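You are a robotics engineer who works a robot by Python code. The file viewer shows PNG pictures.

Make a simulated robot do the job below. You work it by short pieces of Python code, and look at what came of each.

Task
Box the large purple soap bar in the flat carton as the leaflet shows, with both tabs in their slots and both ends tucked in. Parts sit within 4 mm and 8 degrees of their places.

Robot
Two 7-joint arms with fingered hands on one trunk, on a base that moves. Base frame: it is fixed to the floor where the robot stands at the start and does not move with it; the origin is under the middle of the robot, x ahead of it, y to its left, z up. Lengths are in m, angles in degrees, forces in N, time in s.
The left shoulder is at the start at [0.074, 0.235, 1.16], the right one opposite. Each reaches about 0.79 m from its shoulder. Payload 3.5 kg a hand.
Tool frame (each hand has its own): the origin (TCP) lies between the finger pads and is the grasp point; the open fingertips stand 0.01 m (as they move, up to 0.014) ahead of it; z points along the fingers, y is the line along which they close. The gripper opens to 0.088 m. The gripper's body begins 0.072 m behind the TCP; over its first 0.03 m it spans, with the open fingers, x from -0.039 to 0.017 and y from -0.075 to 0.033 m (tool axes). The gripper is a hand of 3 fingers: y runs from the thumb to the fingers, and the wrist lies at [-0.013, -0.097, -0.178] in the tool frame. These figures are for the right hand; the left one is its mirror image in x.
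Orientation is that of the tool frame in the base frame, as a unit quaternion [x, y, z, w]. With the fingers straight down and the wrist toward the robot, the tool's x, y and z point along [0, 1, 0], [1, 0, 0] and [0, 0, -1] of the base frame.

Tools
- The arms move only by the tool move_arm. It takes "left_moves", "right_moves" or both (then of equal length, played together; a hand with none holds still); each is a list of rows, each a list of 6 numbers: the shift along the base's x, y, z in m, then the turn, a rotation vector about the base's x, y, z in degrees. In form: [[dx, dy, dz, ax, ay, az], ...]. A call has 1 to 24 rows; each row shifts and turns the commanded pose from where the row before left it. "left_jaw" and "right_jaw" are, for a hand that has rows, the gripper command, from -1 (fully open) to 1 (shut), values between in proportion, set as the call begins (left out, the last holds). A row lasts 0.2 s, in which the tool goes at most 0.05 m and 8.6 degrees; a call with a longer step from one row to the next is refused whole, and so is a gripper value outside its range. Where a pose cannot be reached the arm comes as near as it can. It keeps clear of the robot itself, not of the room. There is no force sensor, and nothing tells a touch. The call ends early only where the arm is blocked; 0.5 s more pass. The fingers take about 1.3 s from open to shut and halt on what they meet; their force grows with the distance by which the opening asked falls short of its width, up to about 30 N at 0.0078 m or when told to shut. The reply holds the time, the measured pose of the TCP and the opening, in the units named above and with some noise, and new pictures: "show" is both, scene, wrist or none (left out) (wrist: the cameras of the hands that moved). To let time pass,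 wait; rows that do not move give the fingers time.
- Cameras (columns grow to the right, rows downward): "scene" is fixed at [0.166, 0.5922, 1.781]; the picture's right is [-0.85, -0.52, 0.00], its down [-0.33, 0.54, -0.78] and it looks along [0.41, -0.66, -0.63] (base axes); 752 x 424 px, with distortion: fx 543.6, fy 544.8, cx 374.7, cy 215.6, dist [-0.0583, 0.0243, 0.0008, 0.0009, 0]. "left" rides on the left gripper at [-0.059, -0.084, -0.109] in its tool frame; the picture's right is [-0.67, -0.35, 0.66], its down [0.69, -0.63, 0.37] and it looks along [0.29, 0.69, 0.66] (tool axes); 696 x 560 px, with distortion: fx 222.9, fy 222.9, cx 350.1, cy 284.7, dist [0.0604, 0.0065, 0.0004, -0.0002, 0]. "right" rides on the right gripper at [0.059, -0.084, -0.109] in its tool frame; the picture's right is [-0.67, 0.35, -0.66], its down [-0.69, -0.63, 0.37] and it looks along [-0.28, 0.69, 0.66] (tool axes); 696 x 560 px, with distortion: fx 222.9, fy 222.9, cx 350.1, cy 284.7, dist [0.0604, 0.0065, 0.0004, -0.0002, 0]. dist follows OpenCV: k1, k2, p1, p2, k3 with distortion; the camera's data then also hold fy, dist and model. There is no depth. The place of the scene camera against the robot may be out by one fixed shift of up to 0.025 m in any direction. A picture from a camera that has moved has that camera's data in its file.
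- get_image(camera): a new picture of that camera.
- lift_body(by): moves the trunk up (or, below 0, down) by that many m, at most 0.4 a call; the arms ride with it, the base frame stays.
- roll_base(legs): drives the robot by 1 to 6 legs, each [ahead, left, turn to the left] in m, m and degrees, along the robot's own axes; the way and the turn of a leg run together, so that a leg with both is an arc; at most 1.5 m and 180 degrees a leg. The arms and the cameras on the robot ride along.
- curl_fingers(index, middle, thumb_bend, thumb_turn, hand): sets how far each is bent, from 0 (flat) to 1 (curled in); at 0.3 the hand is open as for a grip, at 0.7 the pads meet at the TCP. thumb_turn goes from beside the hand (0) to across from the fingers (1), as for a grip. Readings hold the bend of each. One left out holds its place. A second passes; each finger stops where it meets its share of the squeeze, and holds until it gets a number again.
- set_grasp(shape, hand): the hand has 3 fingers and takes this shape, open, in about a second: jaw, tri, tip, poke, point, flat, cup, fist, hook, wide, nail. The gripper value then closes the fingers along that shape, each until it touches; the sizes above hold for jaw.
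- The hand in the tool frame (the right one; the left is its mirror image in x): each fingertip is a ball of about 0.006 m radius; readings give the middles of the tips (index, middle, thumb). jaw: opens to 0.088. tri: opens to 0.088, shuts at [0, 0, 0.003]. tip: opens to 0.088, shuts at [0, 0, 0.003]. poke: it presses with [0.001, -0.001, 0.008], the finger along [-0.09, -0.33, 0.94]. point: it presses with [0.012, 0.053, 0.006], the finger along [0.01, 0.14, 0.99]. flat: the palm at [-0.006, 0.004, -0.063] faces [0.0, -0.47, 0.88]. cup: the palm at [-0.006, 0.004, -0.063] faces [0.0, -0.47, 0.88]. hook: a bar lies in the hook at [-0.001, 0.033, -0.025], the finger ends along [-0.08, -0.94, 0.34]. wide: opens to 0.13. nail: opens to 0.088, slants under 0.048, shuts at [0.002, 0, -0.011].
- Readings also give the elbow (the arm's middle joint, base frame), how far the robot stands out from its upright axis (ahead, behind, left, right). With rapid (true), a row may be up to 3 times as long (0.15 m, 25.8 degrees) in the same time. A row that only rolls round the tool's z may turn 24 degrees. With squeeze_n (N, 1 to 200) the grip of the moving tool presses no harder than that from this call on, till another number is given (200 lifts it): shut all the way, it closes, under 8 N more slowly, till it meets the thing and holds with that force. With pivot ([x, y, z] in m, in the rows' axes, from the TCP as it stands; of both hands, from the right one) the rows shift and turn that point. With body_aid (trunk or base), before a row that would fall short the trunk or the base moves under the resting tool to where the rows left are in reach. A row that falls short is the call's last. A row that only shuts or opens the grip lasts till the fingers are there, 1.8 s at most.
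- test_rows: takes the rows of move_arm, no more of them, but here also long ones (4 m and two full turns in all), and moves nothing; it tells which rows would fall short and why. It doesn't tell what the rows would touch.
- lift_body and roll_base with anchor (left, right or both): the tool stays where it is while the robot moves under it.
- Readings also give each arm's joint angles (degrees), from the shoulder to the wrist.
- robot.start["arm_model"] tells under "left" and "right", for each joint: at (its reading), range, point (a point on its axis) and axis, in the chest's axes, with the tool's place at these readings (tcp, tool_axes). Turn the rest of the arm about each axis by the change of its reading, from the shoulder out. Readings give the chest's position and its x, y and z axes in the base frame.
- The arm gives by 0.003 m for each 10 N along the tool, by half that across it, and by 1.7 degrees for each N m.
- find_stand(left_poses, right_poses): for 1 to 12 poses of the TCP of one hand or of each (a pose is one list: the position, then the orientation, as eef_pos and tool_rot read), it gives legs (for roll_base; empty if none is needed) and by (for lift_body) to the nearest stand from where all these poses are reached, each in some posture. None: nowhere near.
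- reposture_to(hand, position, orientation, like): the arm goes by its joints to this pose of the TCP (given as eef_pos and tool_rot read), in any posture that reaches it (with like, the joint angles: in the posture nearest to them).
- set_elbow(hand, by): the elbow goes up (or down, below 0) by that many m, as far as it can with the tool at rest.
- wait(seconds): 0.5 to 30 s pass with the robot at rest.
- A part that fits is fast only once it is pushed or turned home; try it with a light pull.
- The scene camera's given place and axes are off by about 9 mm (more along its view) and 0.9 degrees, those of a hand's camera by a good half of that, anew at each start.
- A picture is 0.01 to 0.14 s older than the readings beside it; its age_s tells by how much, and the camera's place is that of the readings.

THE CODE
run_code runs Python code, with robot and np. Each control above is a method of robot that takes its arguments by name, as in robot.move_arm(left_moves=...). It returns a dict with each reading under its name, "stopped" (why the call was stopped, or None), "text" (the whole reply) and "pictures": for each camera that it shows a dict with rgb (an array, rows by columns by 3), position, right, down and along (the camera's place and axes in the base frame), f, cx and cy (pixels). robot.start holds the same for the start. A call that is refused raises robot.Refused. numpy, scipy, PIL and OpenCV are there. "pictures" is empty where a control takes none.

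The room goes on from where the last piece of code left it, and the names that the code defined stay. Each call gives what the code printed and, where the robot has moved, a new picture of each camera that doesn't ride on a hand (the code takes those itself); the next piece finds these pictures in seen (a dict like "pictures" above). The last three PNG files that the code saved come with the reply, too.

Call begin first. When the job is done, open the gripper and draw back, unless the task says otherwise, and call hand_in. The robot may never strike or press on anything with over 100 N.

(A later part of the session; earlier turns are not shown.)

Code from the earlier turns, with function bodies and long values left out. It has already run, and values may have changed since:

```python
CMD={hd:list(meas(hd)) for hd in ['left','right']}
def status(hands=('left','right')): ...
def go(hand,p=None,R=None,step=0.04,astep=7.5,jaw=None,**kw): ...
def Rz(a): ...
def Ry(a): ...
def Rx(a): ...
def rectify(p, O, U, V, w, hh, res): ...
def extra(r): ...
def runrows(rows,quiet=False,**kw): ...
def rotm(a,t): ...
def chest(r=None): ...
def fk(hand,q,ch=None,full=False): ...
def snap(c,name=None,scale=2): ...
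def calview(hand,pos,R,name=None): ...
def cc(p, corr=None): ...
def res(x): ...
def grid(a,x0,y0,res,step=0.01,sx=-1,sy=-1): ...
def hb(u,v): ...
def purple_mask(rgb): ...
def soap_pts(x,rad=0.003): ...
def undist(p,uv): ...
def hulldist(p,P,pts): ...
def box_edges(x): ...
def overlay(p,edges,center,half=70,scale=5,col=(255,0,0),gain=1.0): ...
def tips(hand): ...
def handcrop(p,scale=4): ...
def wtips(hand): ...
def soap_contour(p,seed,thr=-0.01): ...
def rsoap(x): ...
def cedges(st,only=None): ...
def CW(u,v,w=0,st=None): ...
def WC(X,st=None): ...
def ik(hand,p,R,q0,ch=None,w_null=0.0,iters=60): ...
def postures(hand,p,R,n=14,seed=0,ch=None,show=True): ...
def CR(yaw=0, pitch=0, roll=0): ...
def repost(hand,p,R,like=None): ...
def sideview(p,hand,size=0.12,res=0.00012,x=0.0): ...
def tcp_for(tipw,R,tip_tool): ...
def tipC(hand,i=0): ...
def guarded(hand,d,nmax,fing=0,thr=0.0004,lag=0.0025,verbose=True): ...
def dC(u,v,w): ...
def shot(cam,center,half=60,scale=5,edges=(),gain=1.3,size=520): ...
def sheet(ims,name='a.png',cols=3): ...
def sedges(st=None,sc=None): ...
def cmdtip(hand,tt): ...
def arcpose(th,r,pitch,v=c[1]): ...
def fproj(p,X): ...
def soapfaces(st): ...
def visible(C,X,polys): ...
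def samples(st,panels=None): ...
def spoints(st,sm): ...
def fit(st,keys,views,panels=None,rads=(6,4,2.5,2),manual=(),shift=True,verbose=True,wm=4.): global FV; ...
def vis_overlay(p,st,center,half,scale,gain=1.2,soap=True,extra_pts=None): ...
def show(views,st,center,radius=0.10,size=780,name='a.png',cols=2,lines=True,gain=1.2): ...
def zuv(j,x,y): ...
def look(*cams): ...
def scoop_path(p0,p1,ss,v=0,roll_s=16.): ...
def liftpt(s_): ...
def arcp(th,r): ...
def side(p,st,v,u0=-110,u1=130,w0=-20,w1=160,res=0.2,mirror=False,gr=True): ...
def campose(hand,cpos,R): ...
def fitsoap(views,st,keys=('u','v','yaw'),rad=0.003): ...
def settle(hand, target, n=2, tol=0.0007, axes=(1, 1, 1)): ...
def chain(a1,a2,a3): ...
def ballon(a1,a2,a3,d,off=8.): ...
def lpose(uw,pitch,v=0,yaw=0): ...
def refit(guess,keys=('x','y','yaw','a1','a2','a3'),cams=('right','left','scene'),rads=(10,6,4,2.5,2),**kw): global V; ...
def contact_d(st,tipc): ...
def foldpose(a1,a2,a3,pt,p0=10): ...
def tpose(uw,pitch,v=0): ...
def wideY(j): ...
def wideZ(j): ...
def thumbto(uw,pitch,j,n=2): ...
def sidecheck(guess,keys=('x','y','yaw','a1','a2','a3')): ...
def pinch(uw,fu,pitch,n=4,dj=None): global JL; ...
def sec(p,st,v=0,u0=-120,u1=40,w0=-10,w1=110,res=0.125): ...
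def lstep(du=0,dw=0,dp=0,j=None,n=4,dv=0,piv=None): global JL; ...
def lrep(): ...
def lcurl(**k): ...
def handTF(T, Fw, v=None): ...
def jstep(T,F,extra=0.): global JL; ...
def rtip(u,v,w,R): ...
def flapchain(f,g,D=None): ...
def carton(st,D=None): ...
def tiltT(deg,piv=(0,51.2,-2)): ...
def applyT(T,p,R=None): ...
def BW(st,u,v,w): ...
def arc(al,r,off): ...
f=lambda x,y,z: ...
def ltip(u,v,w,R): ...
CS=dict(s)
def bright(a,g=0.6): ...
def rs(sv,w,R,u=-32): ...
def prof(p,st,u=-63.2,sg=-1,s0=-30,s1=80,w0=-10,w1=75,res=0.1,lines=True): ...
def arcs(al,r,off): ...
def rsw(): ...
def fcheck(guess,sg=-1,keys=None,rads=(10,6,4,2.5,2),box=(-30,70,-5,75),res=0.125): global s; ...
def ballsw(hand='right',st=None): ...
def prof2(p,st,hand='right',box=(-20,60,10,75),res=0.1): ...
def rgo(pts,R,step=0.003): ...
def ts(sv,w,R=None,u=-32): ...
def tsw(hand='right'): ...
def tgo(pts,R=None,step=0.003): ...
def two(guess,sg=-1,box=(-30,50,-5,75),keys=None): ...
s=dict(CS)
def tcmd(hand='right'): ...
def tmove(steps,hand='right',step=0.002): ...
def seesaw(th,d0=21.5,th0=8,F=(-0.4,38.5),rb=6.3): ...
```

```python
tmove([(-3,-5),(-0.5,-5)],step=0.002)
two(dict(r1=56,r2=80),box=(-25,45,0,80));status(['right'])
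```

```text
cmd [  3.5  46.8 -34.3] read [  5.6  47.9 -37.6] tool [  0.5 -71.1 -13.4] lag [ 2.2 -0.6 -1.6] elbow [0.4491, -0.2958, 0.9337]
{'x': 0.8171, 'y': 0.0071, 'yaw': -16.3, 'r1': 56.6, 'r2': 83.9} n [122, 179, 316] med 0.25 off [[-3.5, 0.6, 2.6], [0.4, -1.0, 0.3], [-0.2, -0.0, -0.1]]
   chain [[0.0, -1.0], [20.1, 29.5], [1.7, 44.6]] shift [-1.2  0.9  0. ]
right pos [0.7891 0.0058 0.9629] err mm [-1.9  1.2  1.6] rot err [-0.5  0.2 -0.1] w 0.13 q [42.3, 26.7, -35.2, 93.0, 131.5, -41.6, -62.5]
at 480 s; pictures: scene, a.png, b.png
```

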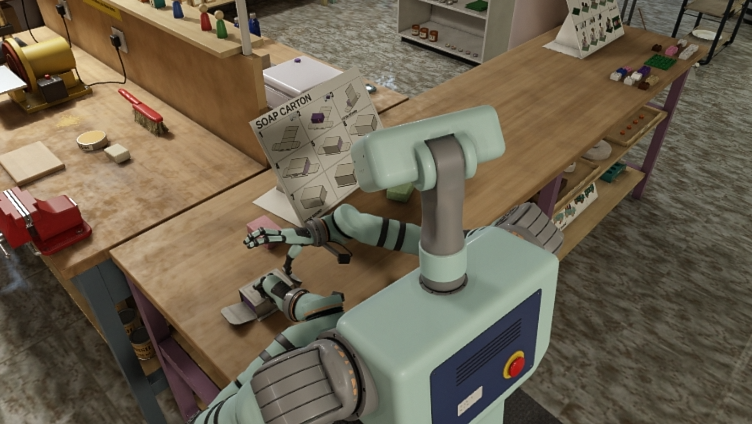

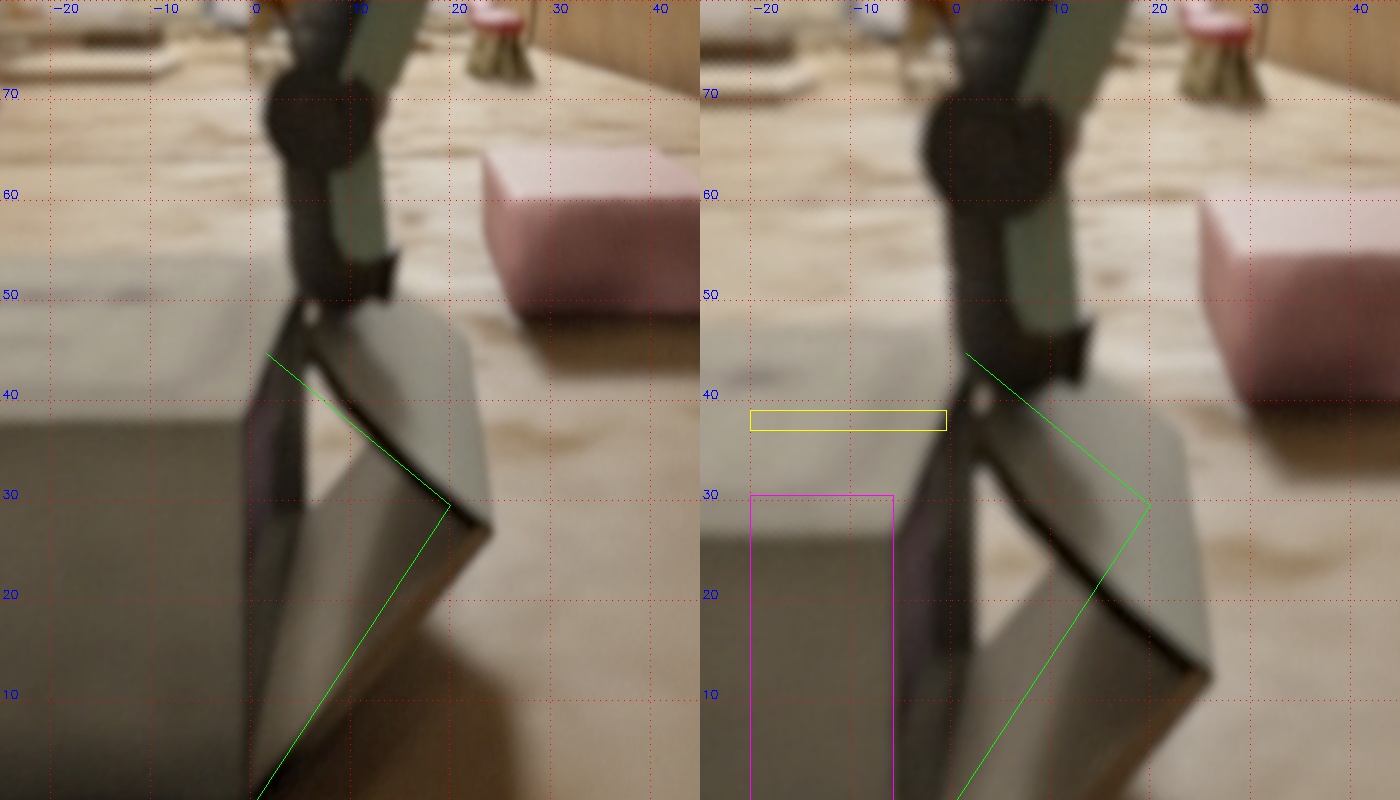

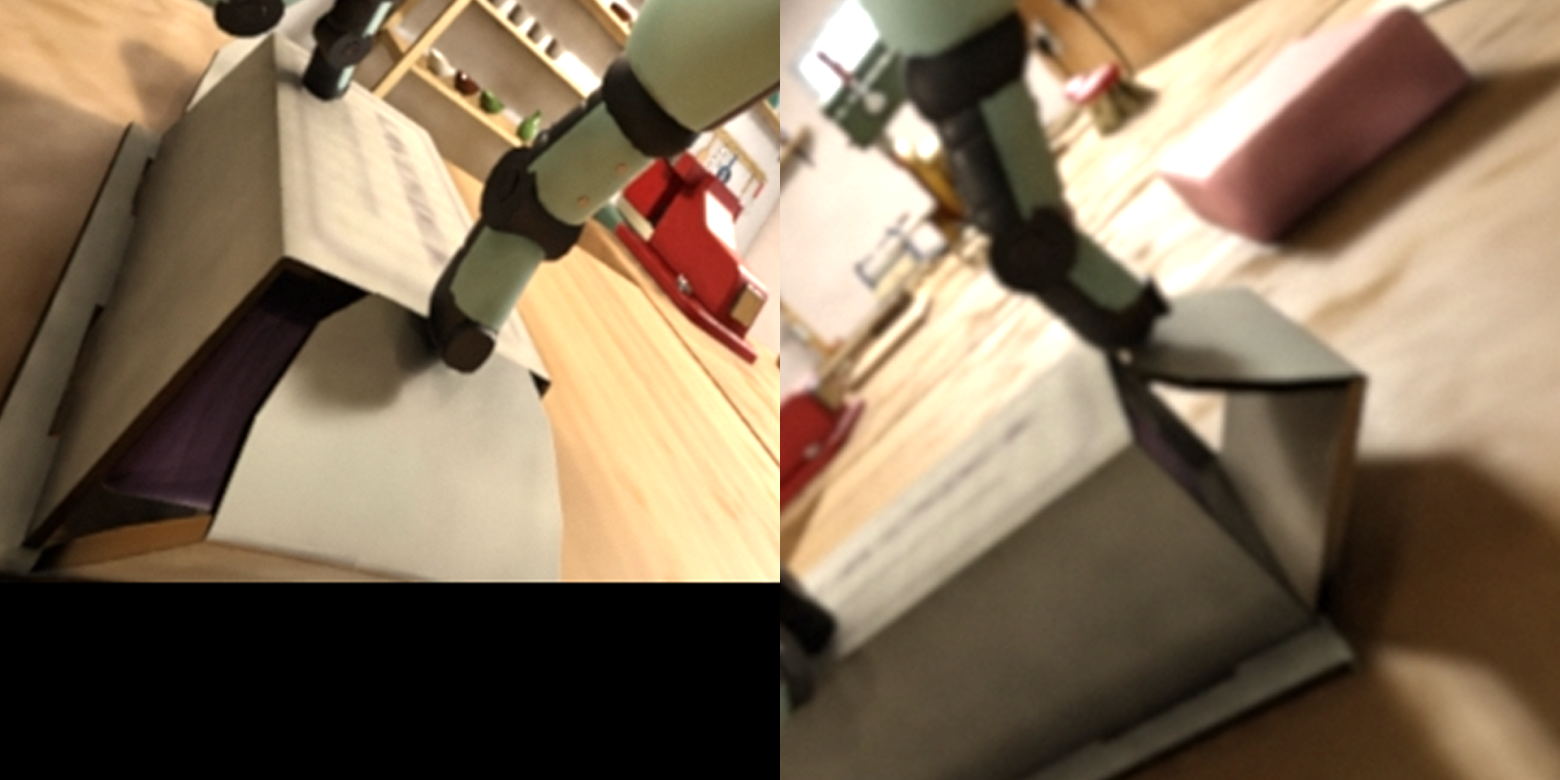

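```python
tmove([(2.5,-5),(0.7,-8)],step=0.002)
two(dict(r1=36,r2=124),box=(-25,45,0,80));status(['right'])
```

```text
cmd [  6.7  33.8 -34.3] read [  7.8  36.2 -35.5] tool [  0.5 -71.1 -13.4] lag [ 0.3 -1.6 -2.9] elbow [0.4452, -0.2912, 0.9268]
{'x': 0.8172, 'y': 0.0073, 'yaw': -16.3, 'r1': 42.1, 'r2': 122.4} n [123, 197, 281] med 0.24 off [[-3.7, 0.6, 2.7], [0.8, -0.8, 0.2], [-0.2, 0.0, -0.1]]
   chain [[0.0, -1.0], [27.1, 23.5], [4.1, 29.8]] shift [-1.2  1.1  0. ]
right pos [0.7903 0.0032 0.9512] err mm [0.2 1.7 2.9] rot err [-0.6  0.1 -0.1] w 0.13 q [41.0, 25.8, -34.6, 91.6, 132.3, -43.3, -64.3]
at 482 s; pictures: scene, a.png, b.png
```

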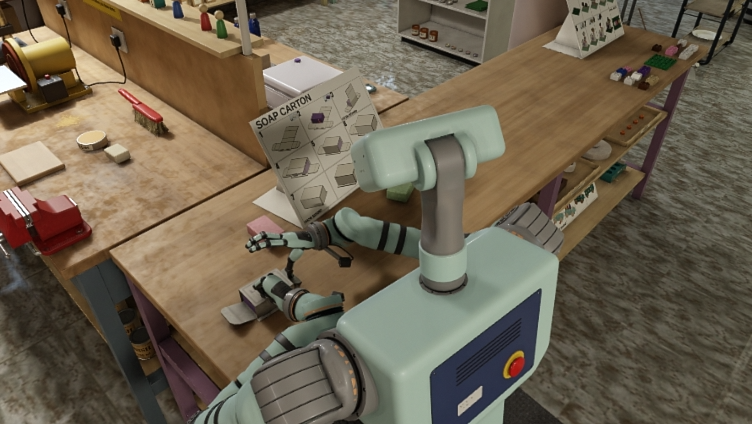

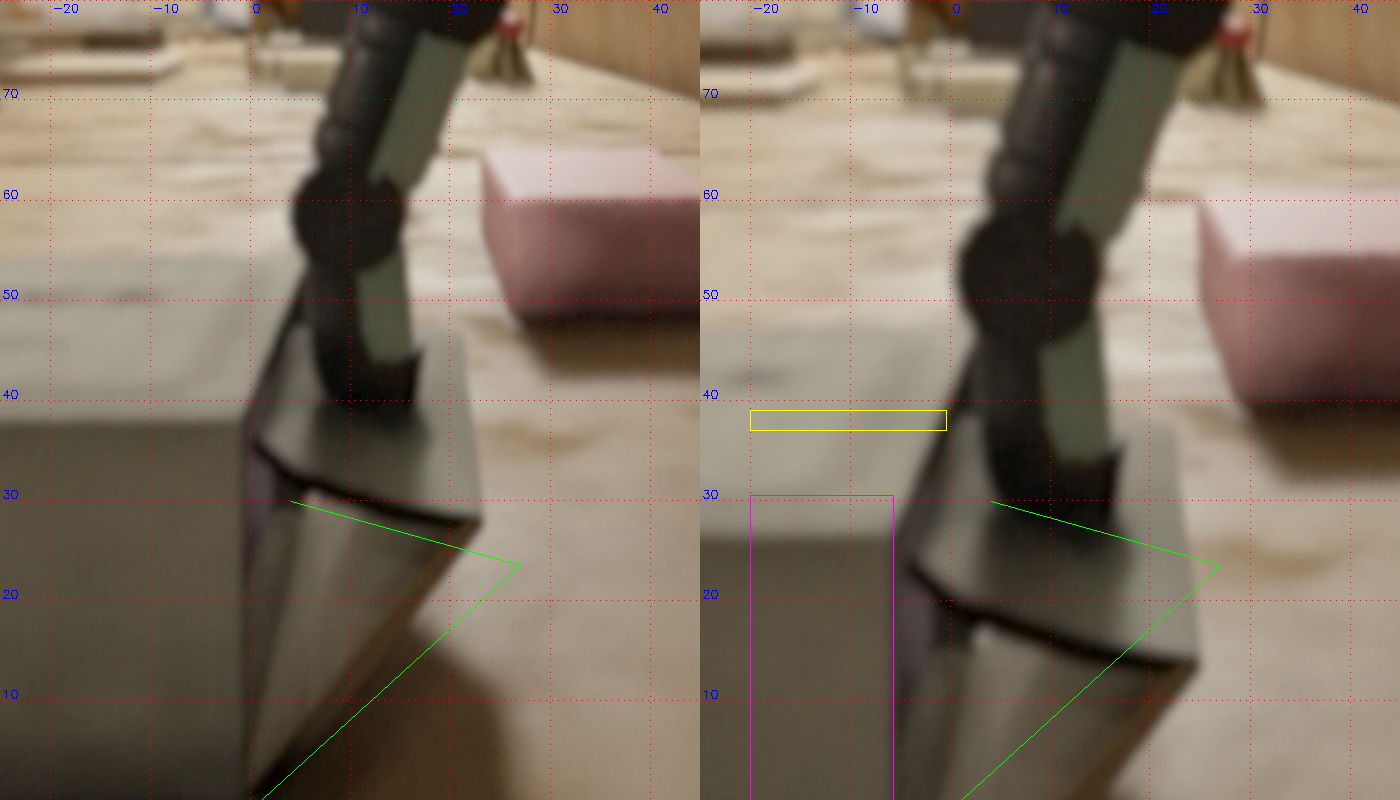

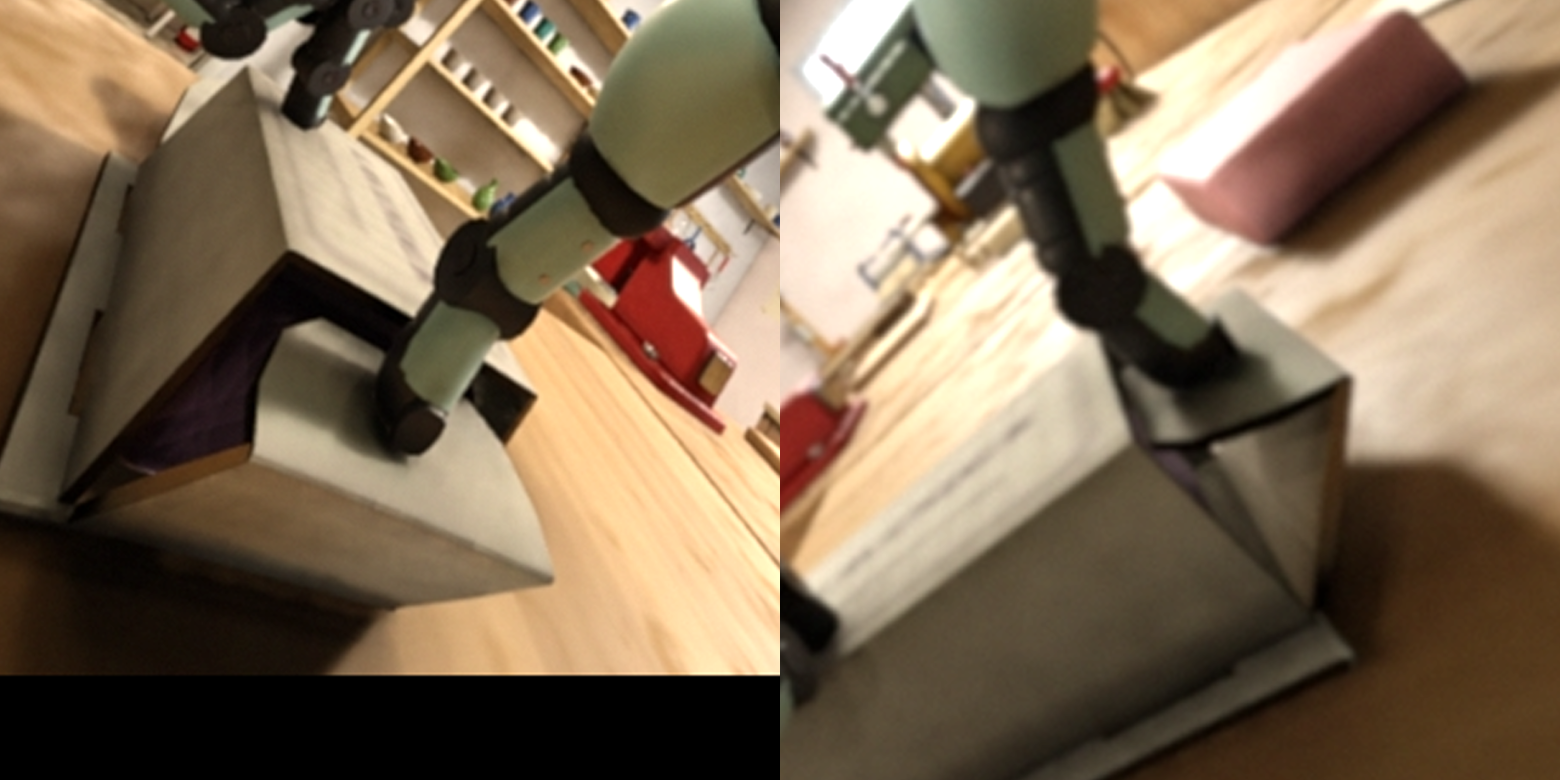

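```python
two(dict(r1=51,r2=123),box=(-25,45,0,80))
tmove([(-1.5,2.5),(-1.2,1.5)],step=0.001)
two(dict(r1=56,r2=111),box=(-25,45,0,80));status(['right'])
```

```text
{'x': 0.8175, 'y': 0.0075, 'yaw': -16.1, 'r1': 51.3, 'r2': 120.3} n [159, 220, 282] med 0.24 off [[-3.9, 0.2, 2.9], [1.5, -0.4, 0.1], [-0.2, 0.1, -0.1]]
   chain [[0.0, -1.0], [22.8, 27.5], [-0.7, 30.9]] shift [-0.9  1.4  0. ]
cmd [  4.   37.8 -34.3] read [  3.5  39.3 -35.7] tool [  1.3 -70.2 -13.6] lag [-0.1 -2.6 -1.3] elbow [0.4453, -0.2878, 0.9302]
{'x': 0.8168, 'y': 0.0075, 'yaw': -16.3, 'r1': 57.6, 'r2': 105.5} n [157, 178, 281] med 0.25 off [[-5.6, 0.3, 3.2], [0.6, -0.5, 0.1], [-0.3, 0.1, -0.2]]
   chain [[0.0, -1.0], [19.6, 29.8], [-3.2, 36.7]] shift [-1.6  1.2  0. ]
right pos [0.7917 0.0066 0.9536] err mm [0.8 2.5 1.3] rot err [-0.4  0.1  0.1] w 0.13 q [41.3, 25.7, -34.8, 92.0, 131.7, -42.7, -63.8]
at 483 s; pictures: scene, a.png, b.png
```

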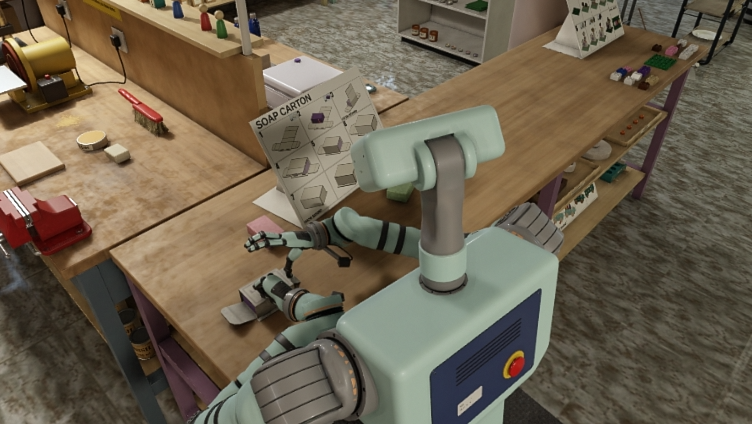

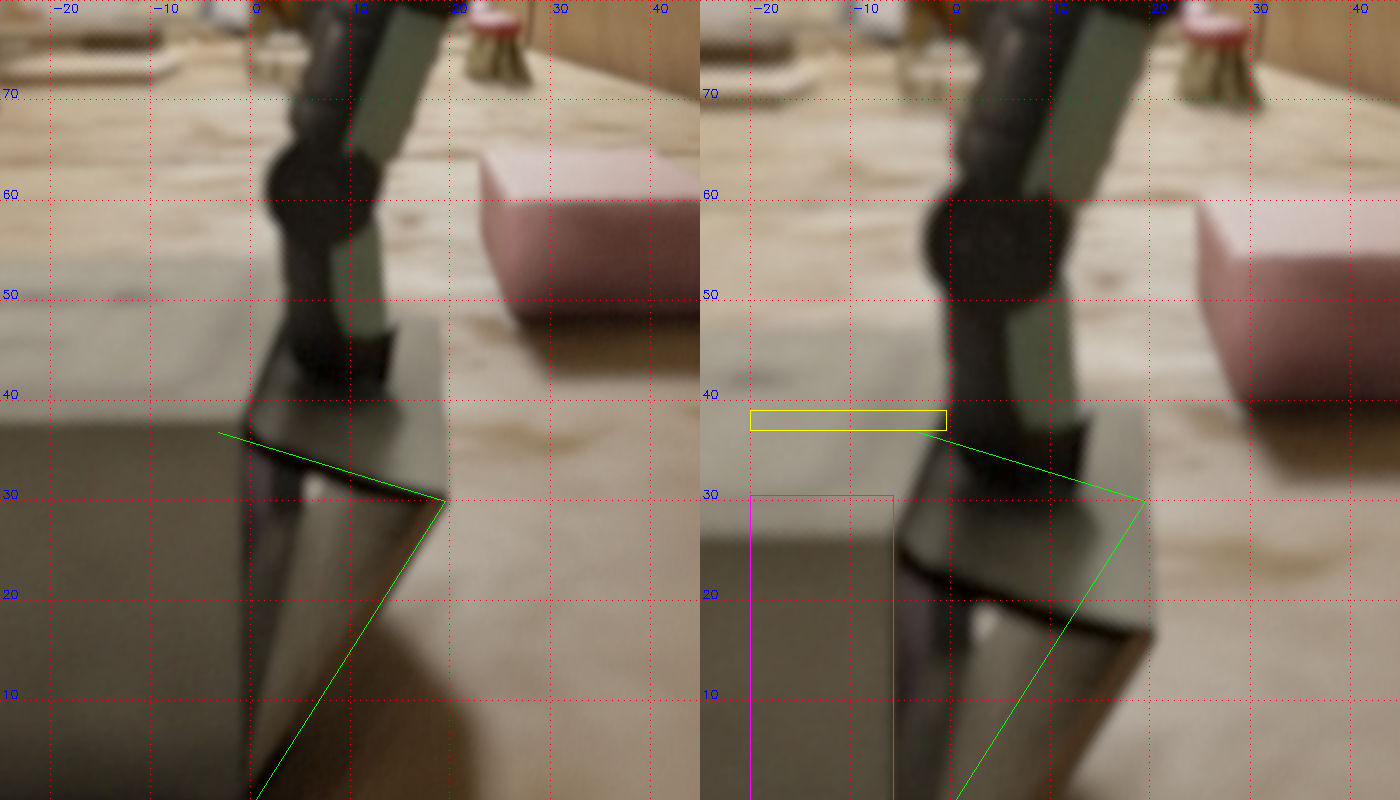

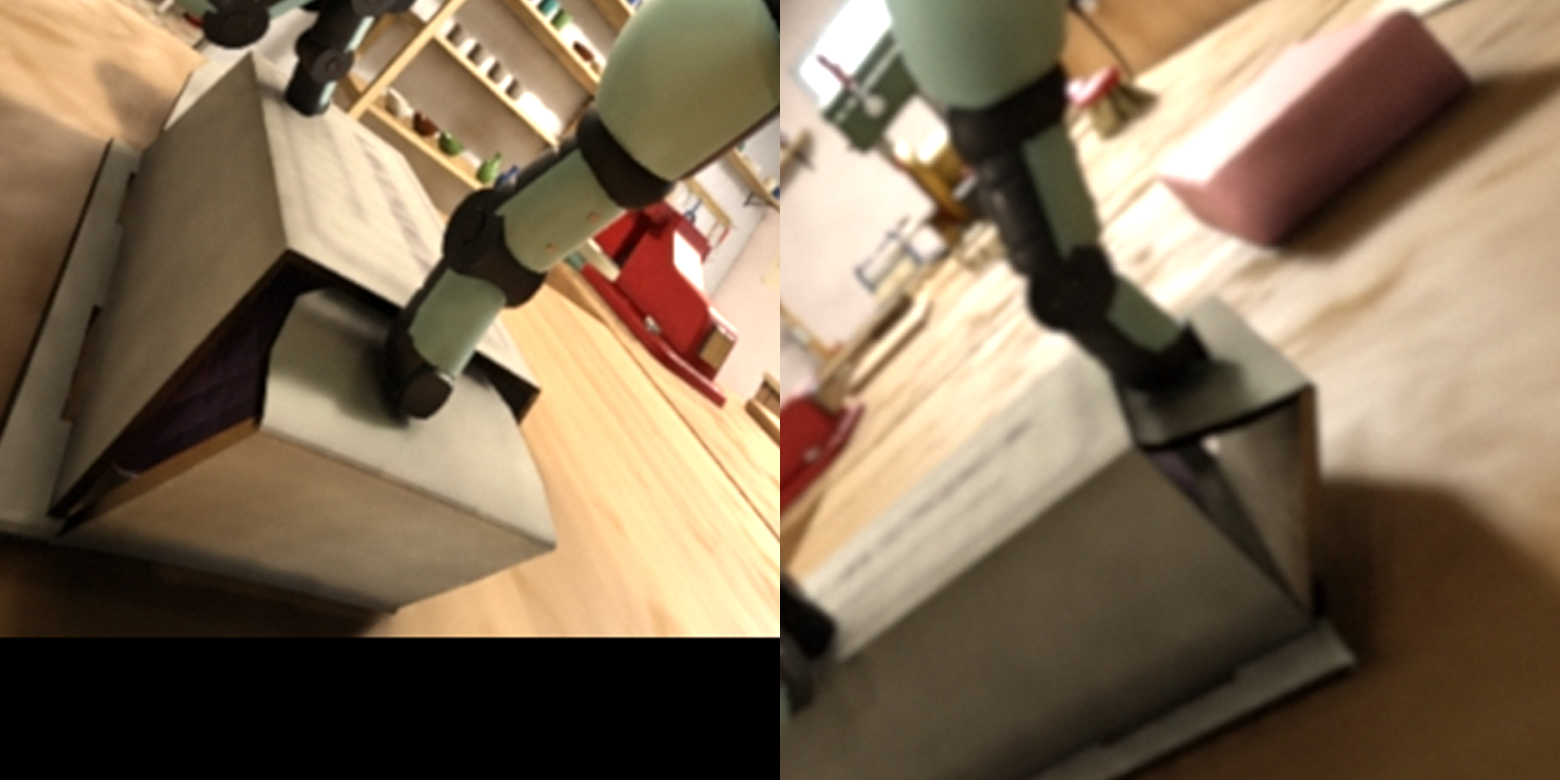

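```python
tmove([(0.5,2),(1.5,3),(3,4)],step=0.001)
two(dict(r1=59,r2=105),box=(-25,45,0,80));status(['right'])
```

```text
cmd [  9.   46.8 -34.3] read [  9.6  48.  -35.2] tool [  0.2 -70.7 -13.4] lag [ 0.2 -1.8 -1.5] elbow [0.4428, -0.2968, 0.9334]
{'x': 0.8172, 'y': 0.0073, 'yaw': -16.3, 'r1': 58.4, 'r2': 105.8} n [159, 212, 277] med 0.25 off [[-3.5, 0.4, 1.3], [1.3, -0.5, 0.1], [-0.2, 0.0, -0.1]]
   chain [[0.0, -1.0], [19.1, 30.1], [-3.8, 36.6]] shift [-1.2  1.1  0. ]
right pos [0.7898 0.0011 0.9628] err mm [0.3 1.8 1.5] rot err [-0.4  0.1 -0.2] w 0.13 q [41.8, 26.8, -34.4, 93.0, 131.8, -42.5, -62.4]
at 486 s; pictures: scene, a.png, b.png
```

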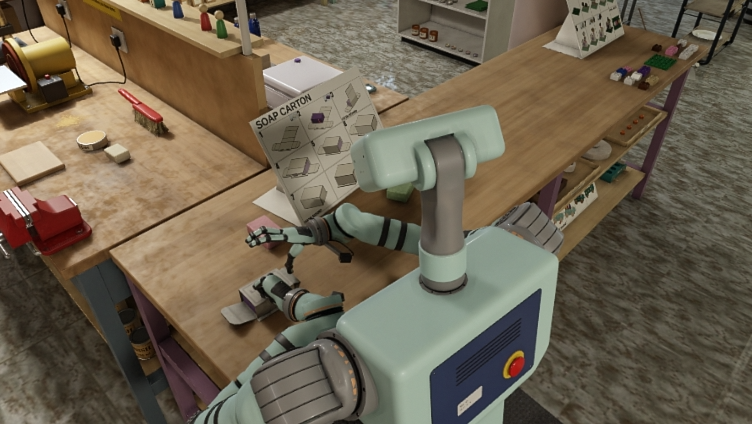

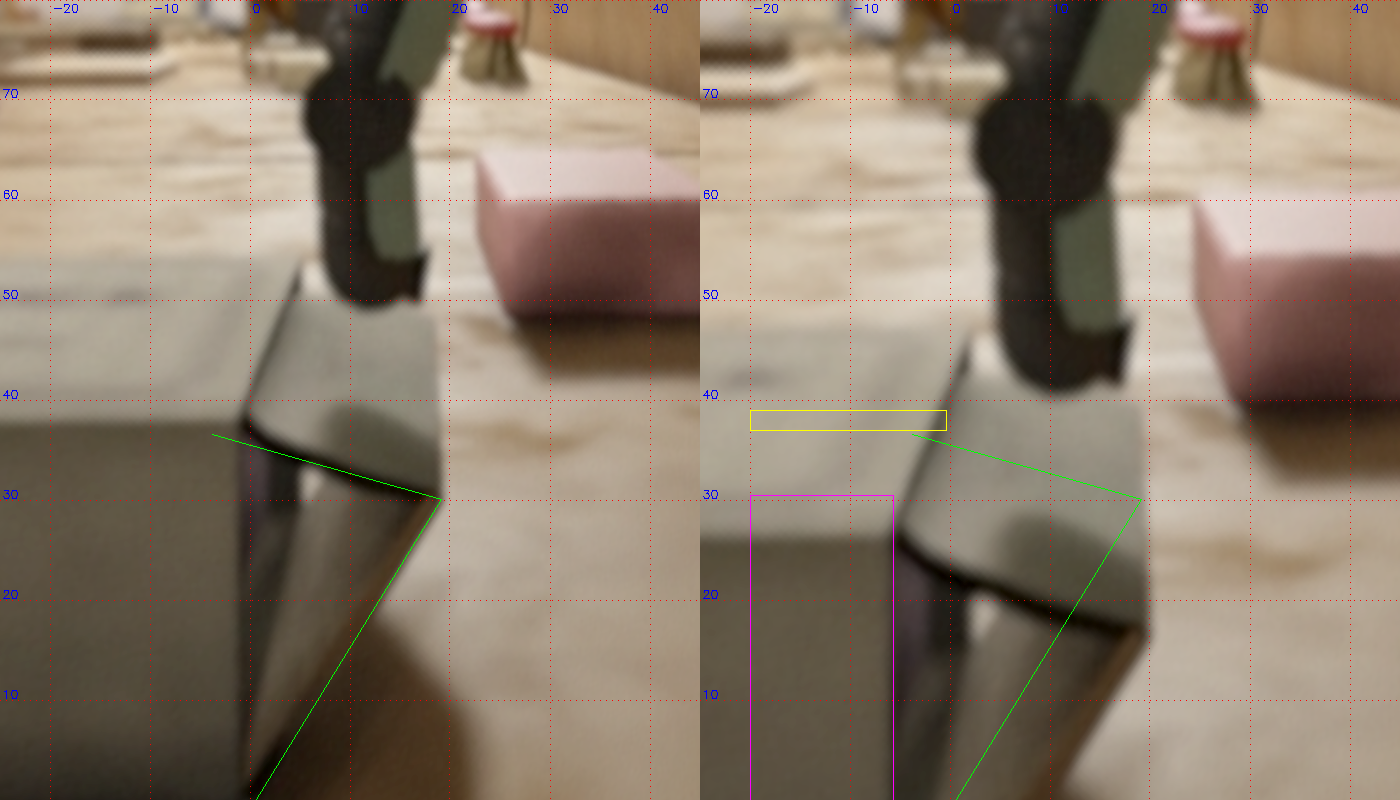

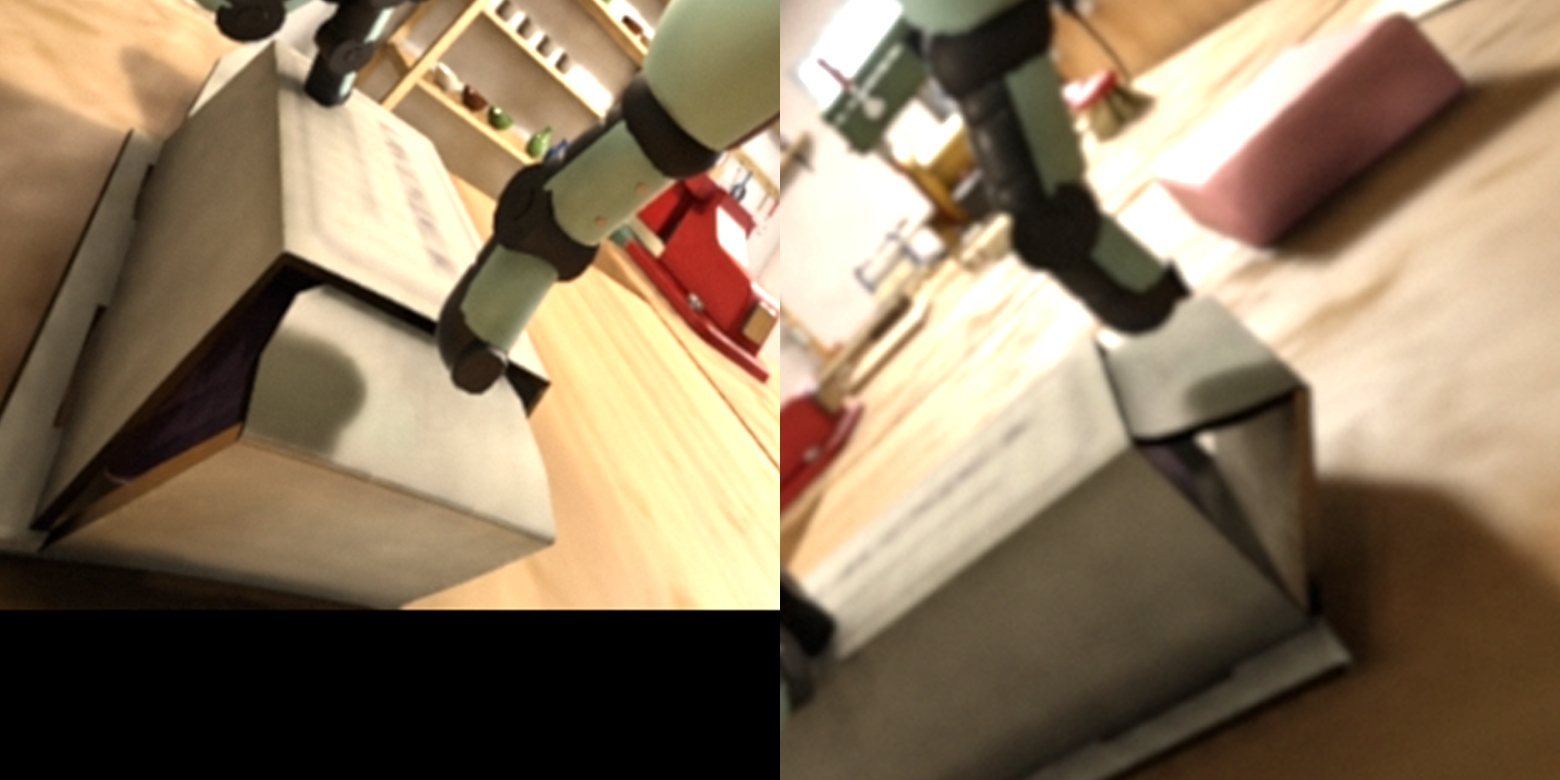

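```python
tmove([(22,0),(0,-19)],step=0.006)
tmove([(-6,0),(-10,2)],step=0.002)
two(dict(r1=74,r2=100),box=(-25,45,0,80));status()
```

```text
cmd [ 31.   27.8 -34.3] read [ 32.9  29.1 -35.5] tool [  0.2 -70.7 -13.4] lag [ 0.6 -0.5 -1.6] elbow [0.4305, -0.2984, 0.9252]
cmd [ 15.   29.8 -34.3] read [ 19.4  30.2 -34.3] tool [ -0.3 -71.2 -14.8] lag [-0.5  0.3 -0.3] elbow [0.4383, -0.2913, 0.9271]
{'x': 0.8173, 'y': 0.0075, 'yaw': -16.1, 'r1': 68.5, 'r2': 102.9} n [138, 209, 288] med 0.26 off [[-4.1, 0.3, 2.6], [0.5, -1.1, 0.4], [-0.2, 0.1, -0.1]]
   chain [[0.0, -1.0], [13.4, 33.0], [-10.2, 36.5]] shift [-1.1  1.3  0. ]
left pos [0.7693 0.0411 0.9053] err mm [-1.5 -2.7  1.9] rot err [-0.5  0.2  0.4] w 0.0 q [37.9, 27.1, -60.9, 126.5, 10.3, -130.9, 121.1]
right pos [ 0.7882 -0.0069  0.9446] err mm [ 0.4 -0.5  0.3] rot err [-0.5  0.1 -0.2] w 0.13 q [40.2, 26.3, -33.8, 91.2, 134.0, -44.8, -65.5]
at 491 s; pictures: scene, a.png, b.png
```

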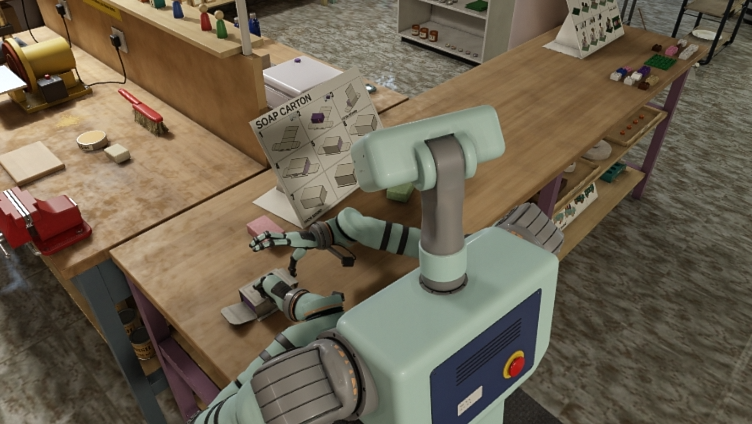

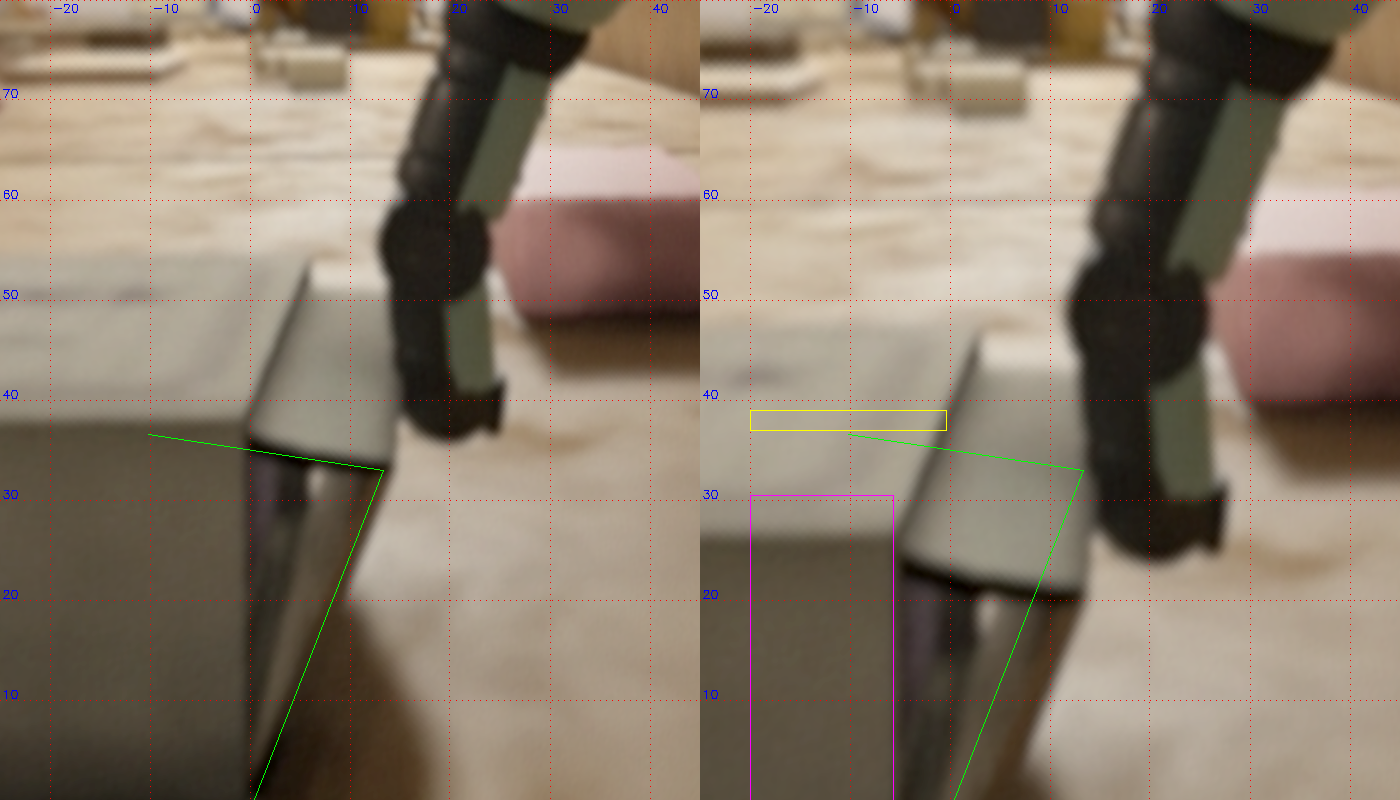

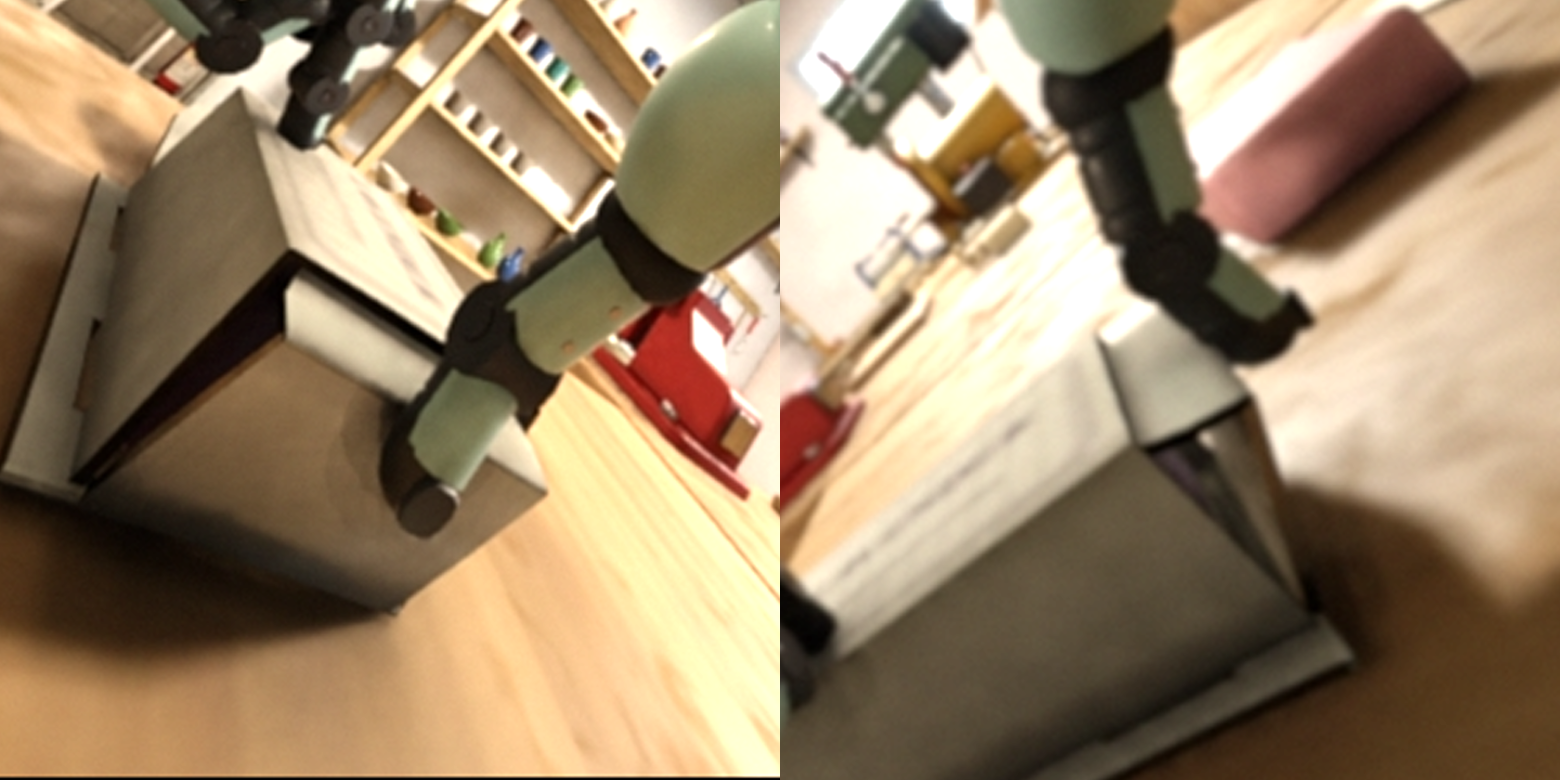

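```python
tmove([(-7,1.2)],step=0.002)
tmove([(-5.5,0.3)],step=0.0015)
two(dict(r1=88,r2=92),box=(-25,45,0,80));status()
```

```text
cmd [  8.   31.  -34.3] read [ 10.   31.5 -34. ] tool [  0.2 -71.3 -12.8] lag [-0.8 -0.4 -1.5] elbow [0.4436, -0.2892, 0.9288]
cmd [  2.5  31.3 -34.3] read [  5.4  31.8 -33.7] tool [  0.2 -71.3 -12.8] lag [-1.   0.3 -1.3] elbow [0.4443, -0.2879, 0.9245]
{'x': 0.8177, 'y': 0.0092, 'yaw': -15.9, 'r1': 84.1, 'r2': 76.3} n [142, 201, 310] med 0.25 off [[-2.4, 0.1, 2.7], [0.3, -1.1, 0.4], [-0.0, 0.3, -0.2]]
   chain [[0.0, -1.0], [3.7, 35.3], [-18.7, 43.3]] shift [-1.2  3.1  0. ]
left pos [0.7698 0.0439 0.905 ] err mm [-1.   0.1  1.6] rot err [-0.5  0.2  0.3] w 0.0 q [37.9, 27.1, -60.9, 126.5, 10.2, -130.9, 121.1]
right pos [0.7922 0.005  0.9471] err mm [ 0.9 -0.6  1.3] rot err [-0.8  0.2  0.1] w 0.13 q [41.1, 25.3, -34.7, 90.9, 132.3, -43.4, -64.8]
at 493 s; pictures: scene, a.png, b.png
```

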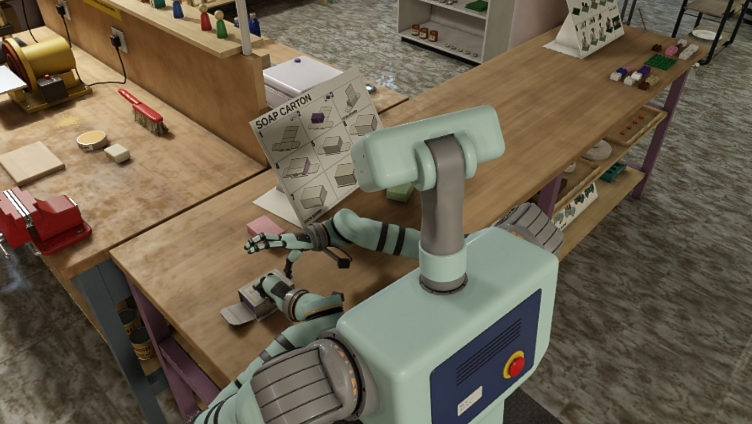

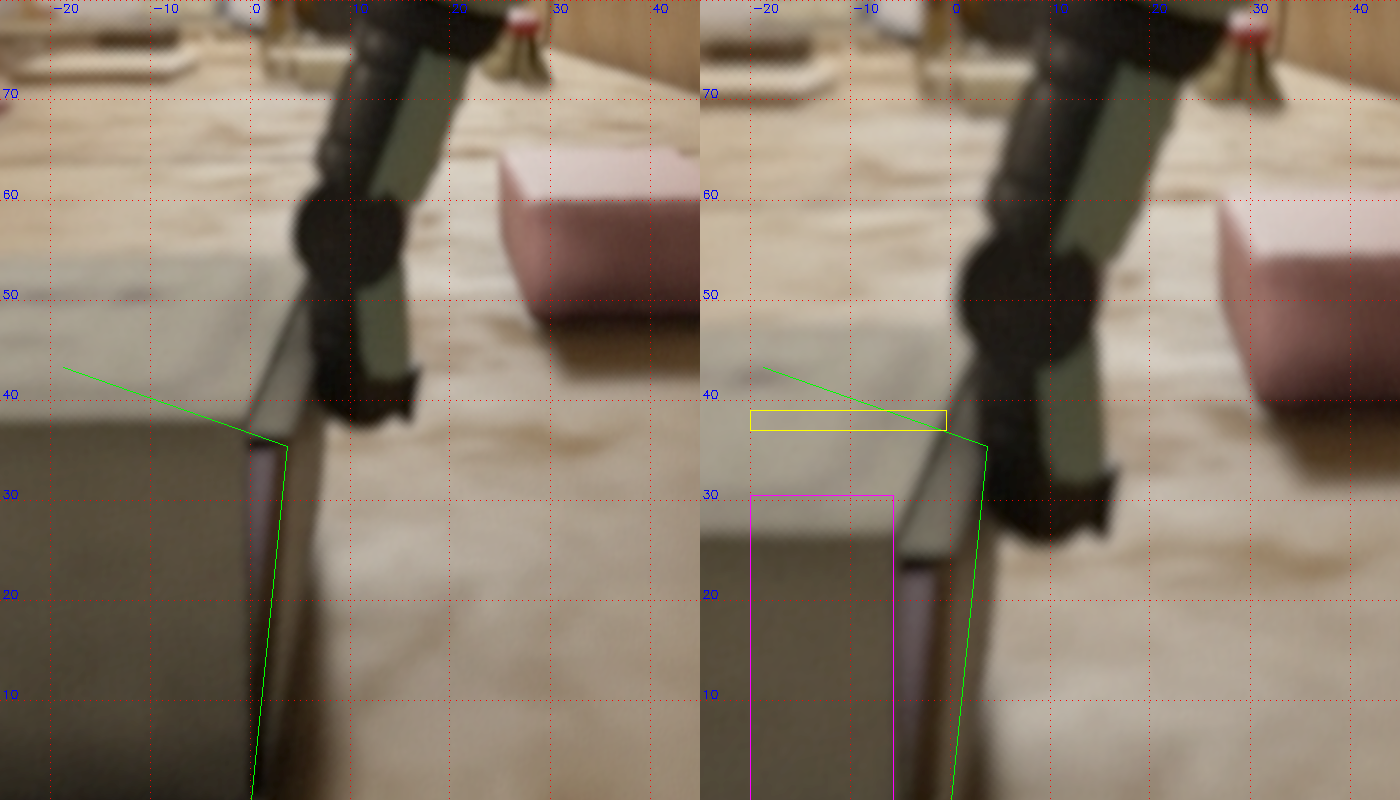

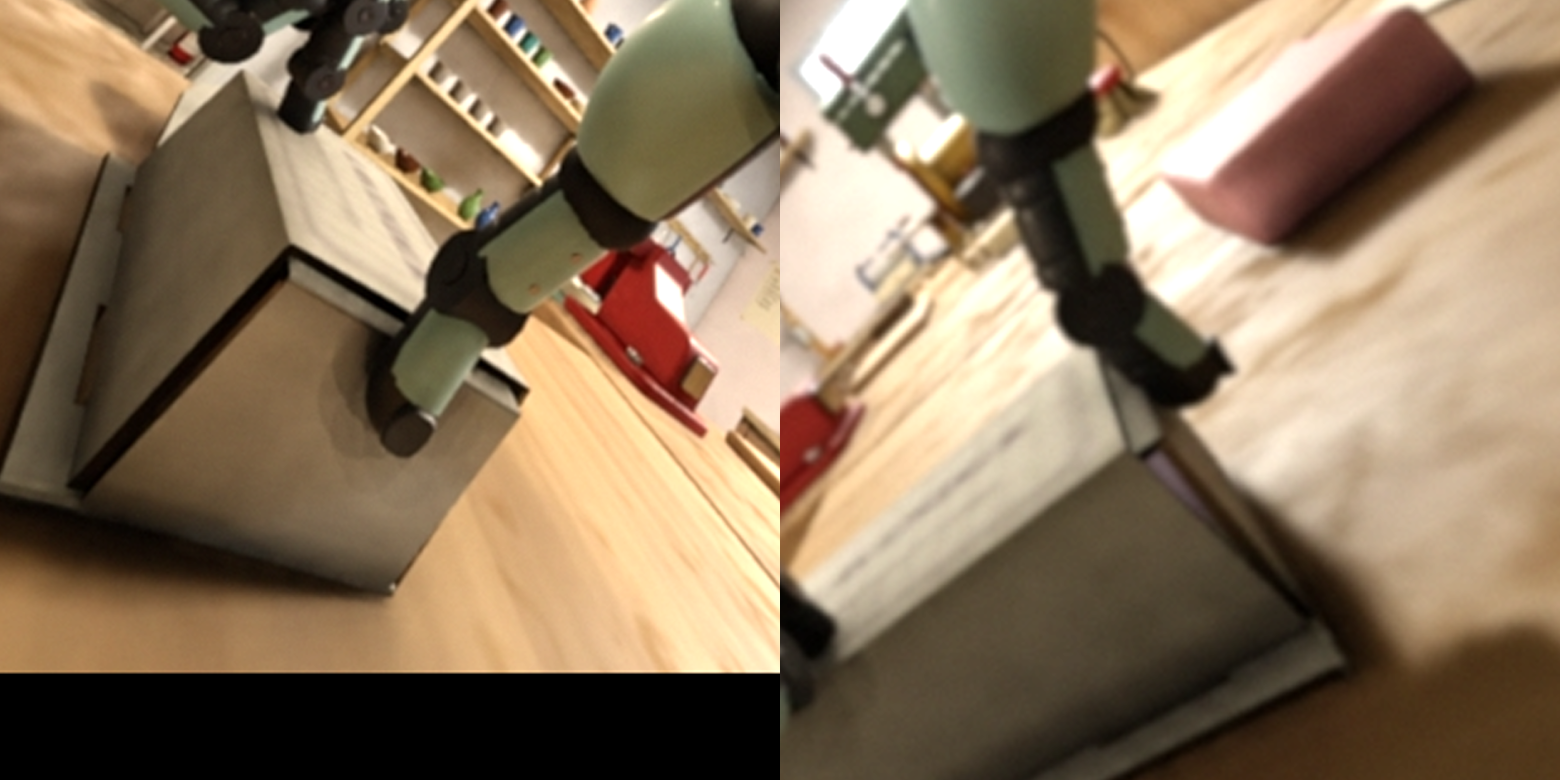

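```python
p,R=CMD['left'];go('left',p+[0,0,-0.0025]+Rz(CS['yaw']).apply([0,-0.001,0]),R,step=0.002)
tmove([(-4.5,0)],step=0.0015)
s['r2']=90
two(dict(r1=88,r2=92),box=(-25,45,0,80),keys=('x','y','yaw','r1'));status()
```

```text
left pos [0.769  0.0438 0.9033] err mm [-1.5  1.   2.4] rot err [-0.5  0.1  0.5] w 0.0 q [37.8, 27.1, -61.1, 126.3, 9.8, -130.8, 121.2]
cmd [ -2.   31.3 -34.3] read [  2.7  32.4 -36.4] tool [  0.2 -71.3 -12.8] lag [ 1.7  1.9 -1.8] elbow [0.4485, -0.2854, 0.929]
{'x': 0.8174, 'y': 0.0097, 'yaw': -15.9, 'r1': 94.5} n [119, 164, 244] med 0.26 off [[-5.3, -2.7, 3.3], [1.2, -0.1, 1.3], [-0.2, 0.4, -0.5]]
   chain [[0.0, -1.0], [-2.9, 35.4], [-26.5, 32.7]] shift [-1.7  3.5  0. ]
left pos [0.7692 0.0437 0.9035] err mm [-1.3  0.9  2.6] rot err [-0.4  0.   0.6] w 0.0 q [37.8, 27.1, -61.1, 126.3, 9.8, -130.8, 121.2]
right pos [0.7904 0.0085 0.9476] err mm [-2.2 -1.4  1.8] rot err [-1.   0.2  0.1] w 0.13 q [41.6, 25.1, -35.2, 90.8, 131.6, -42.9, -64.5]
at 495 s; pictures: scene, a.png, b.png
```

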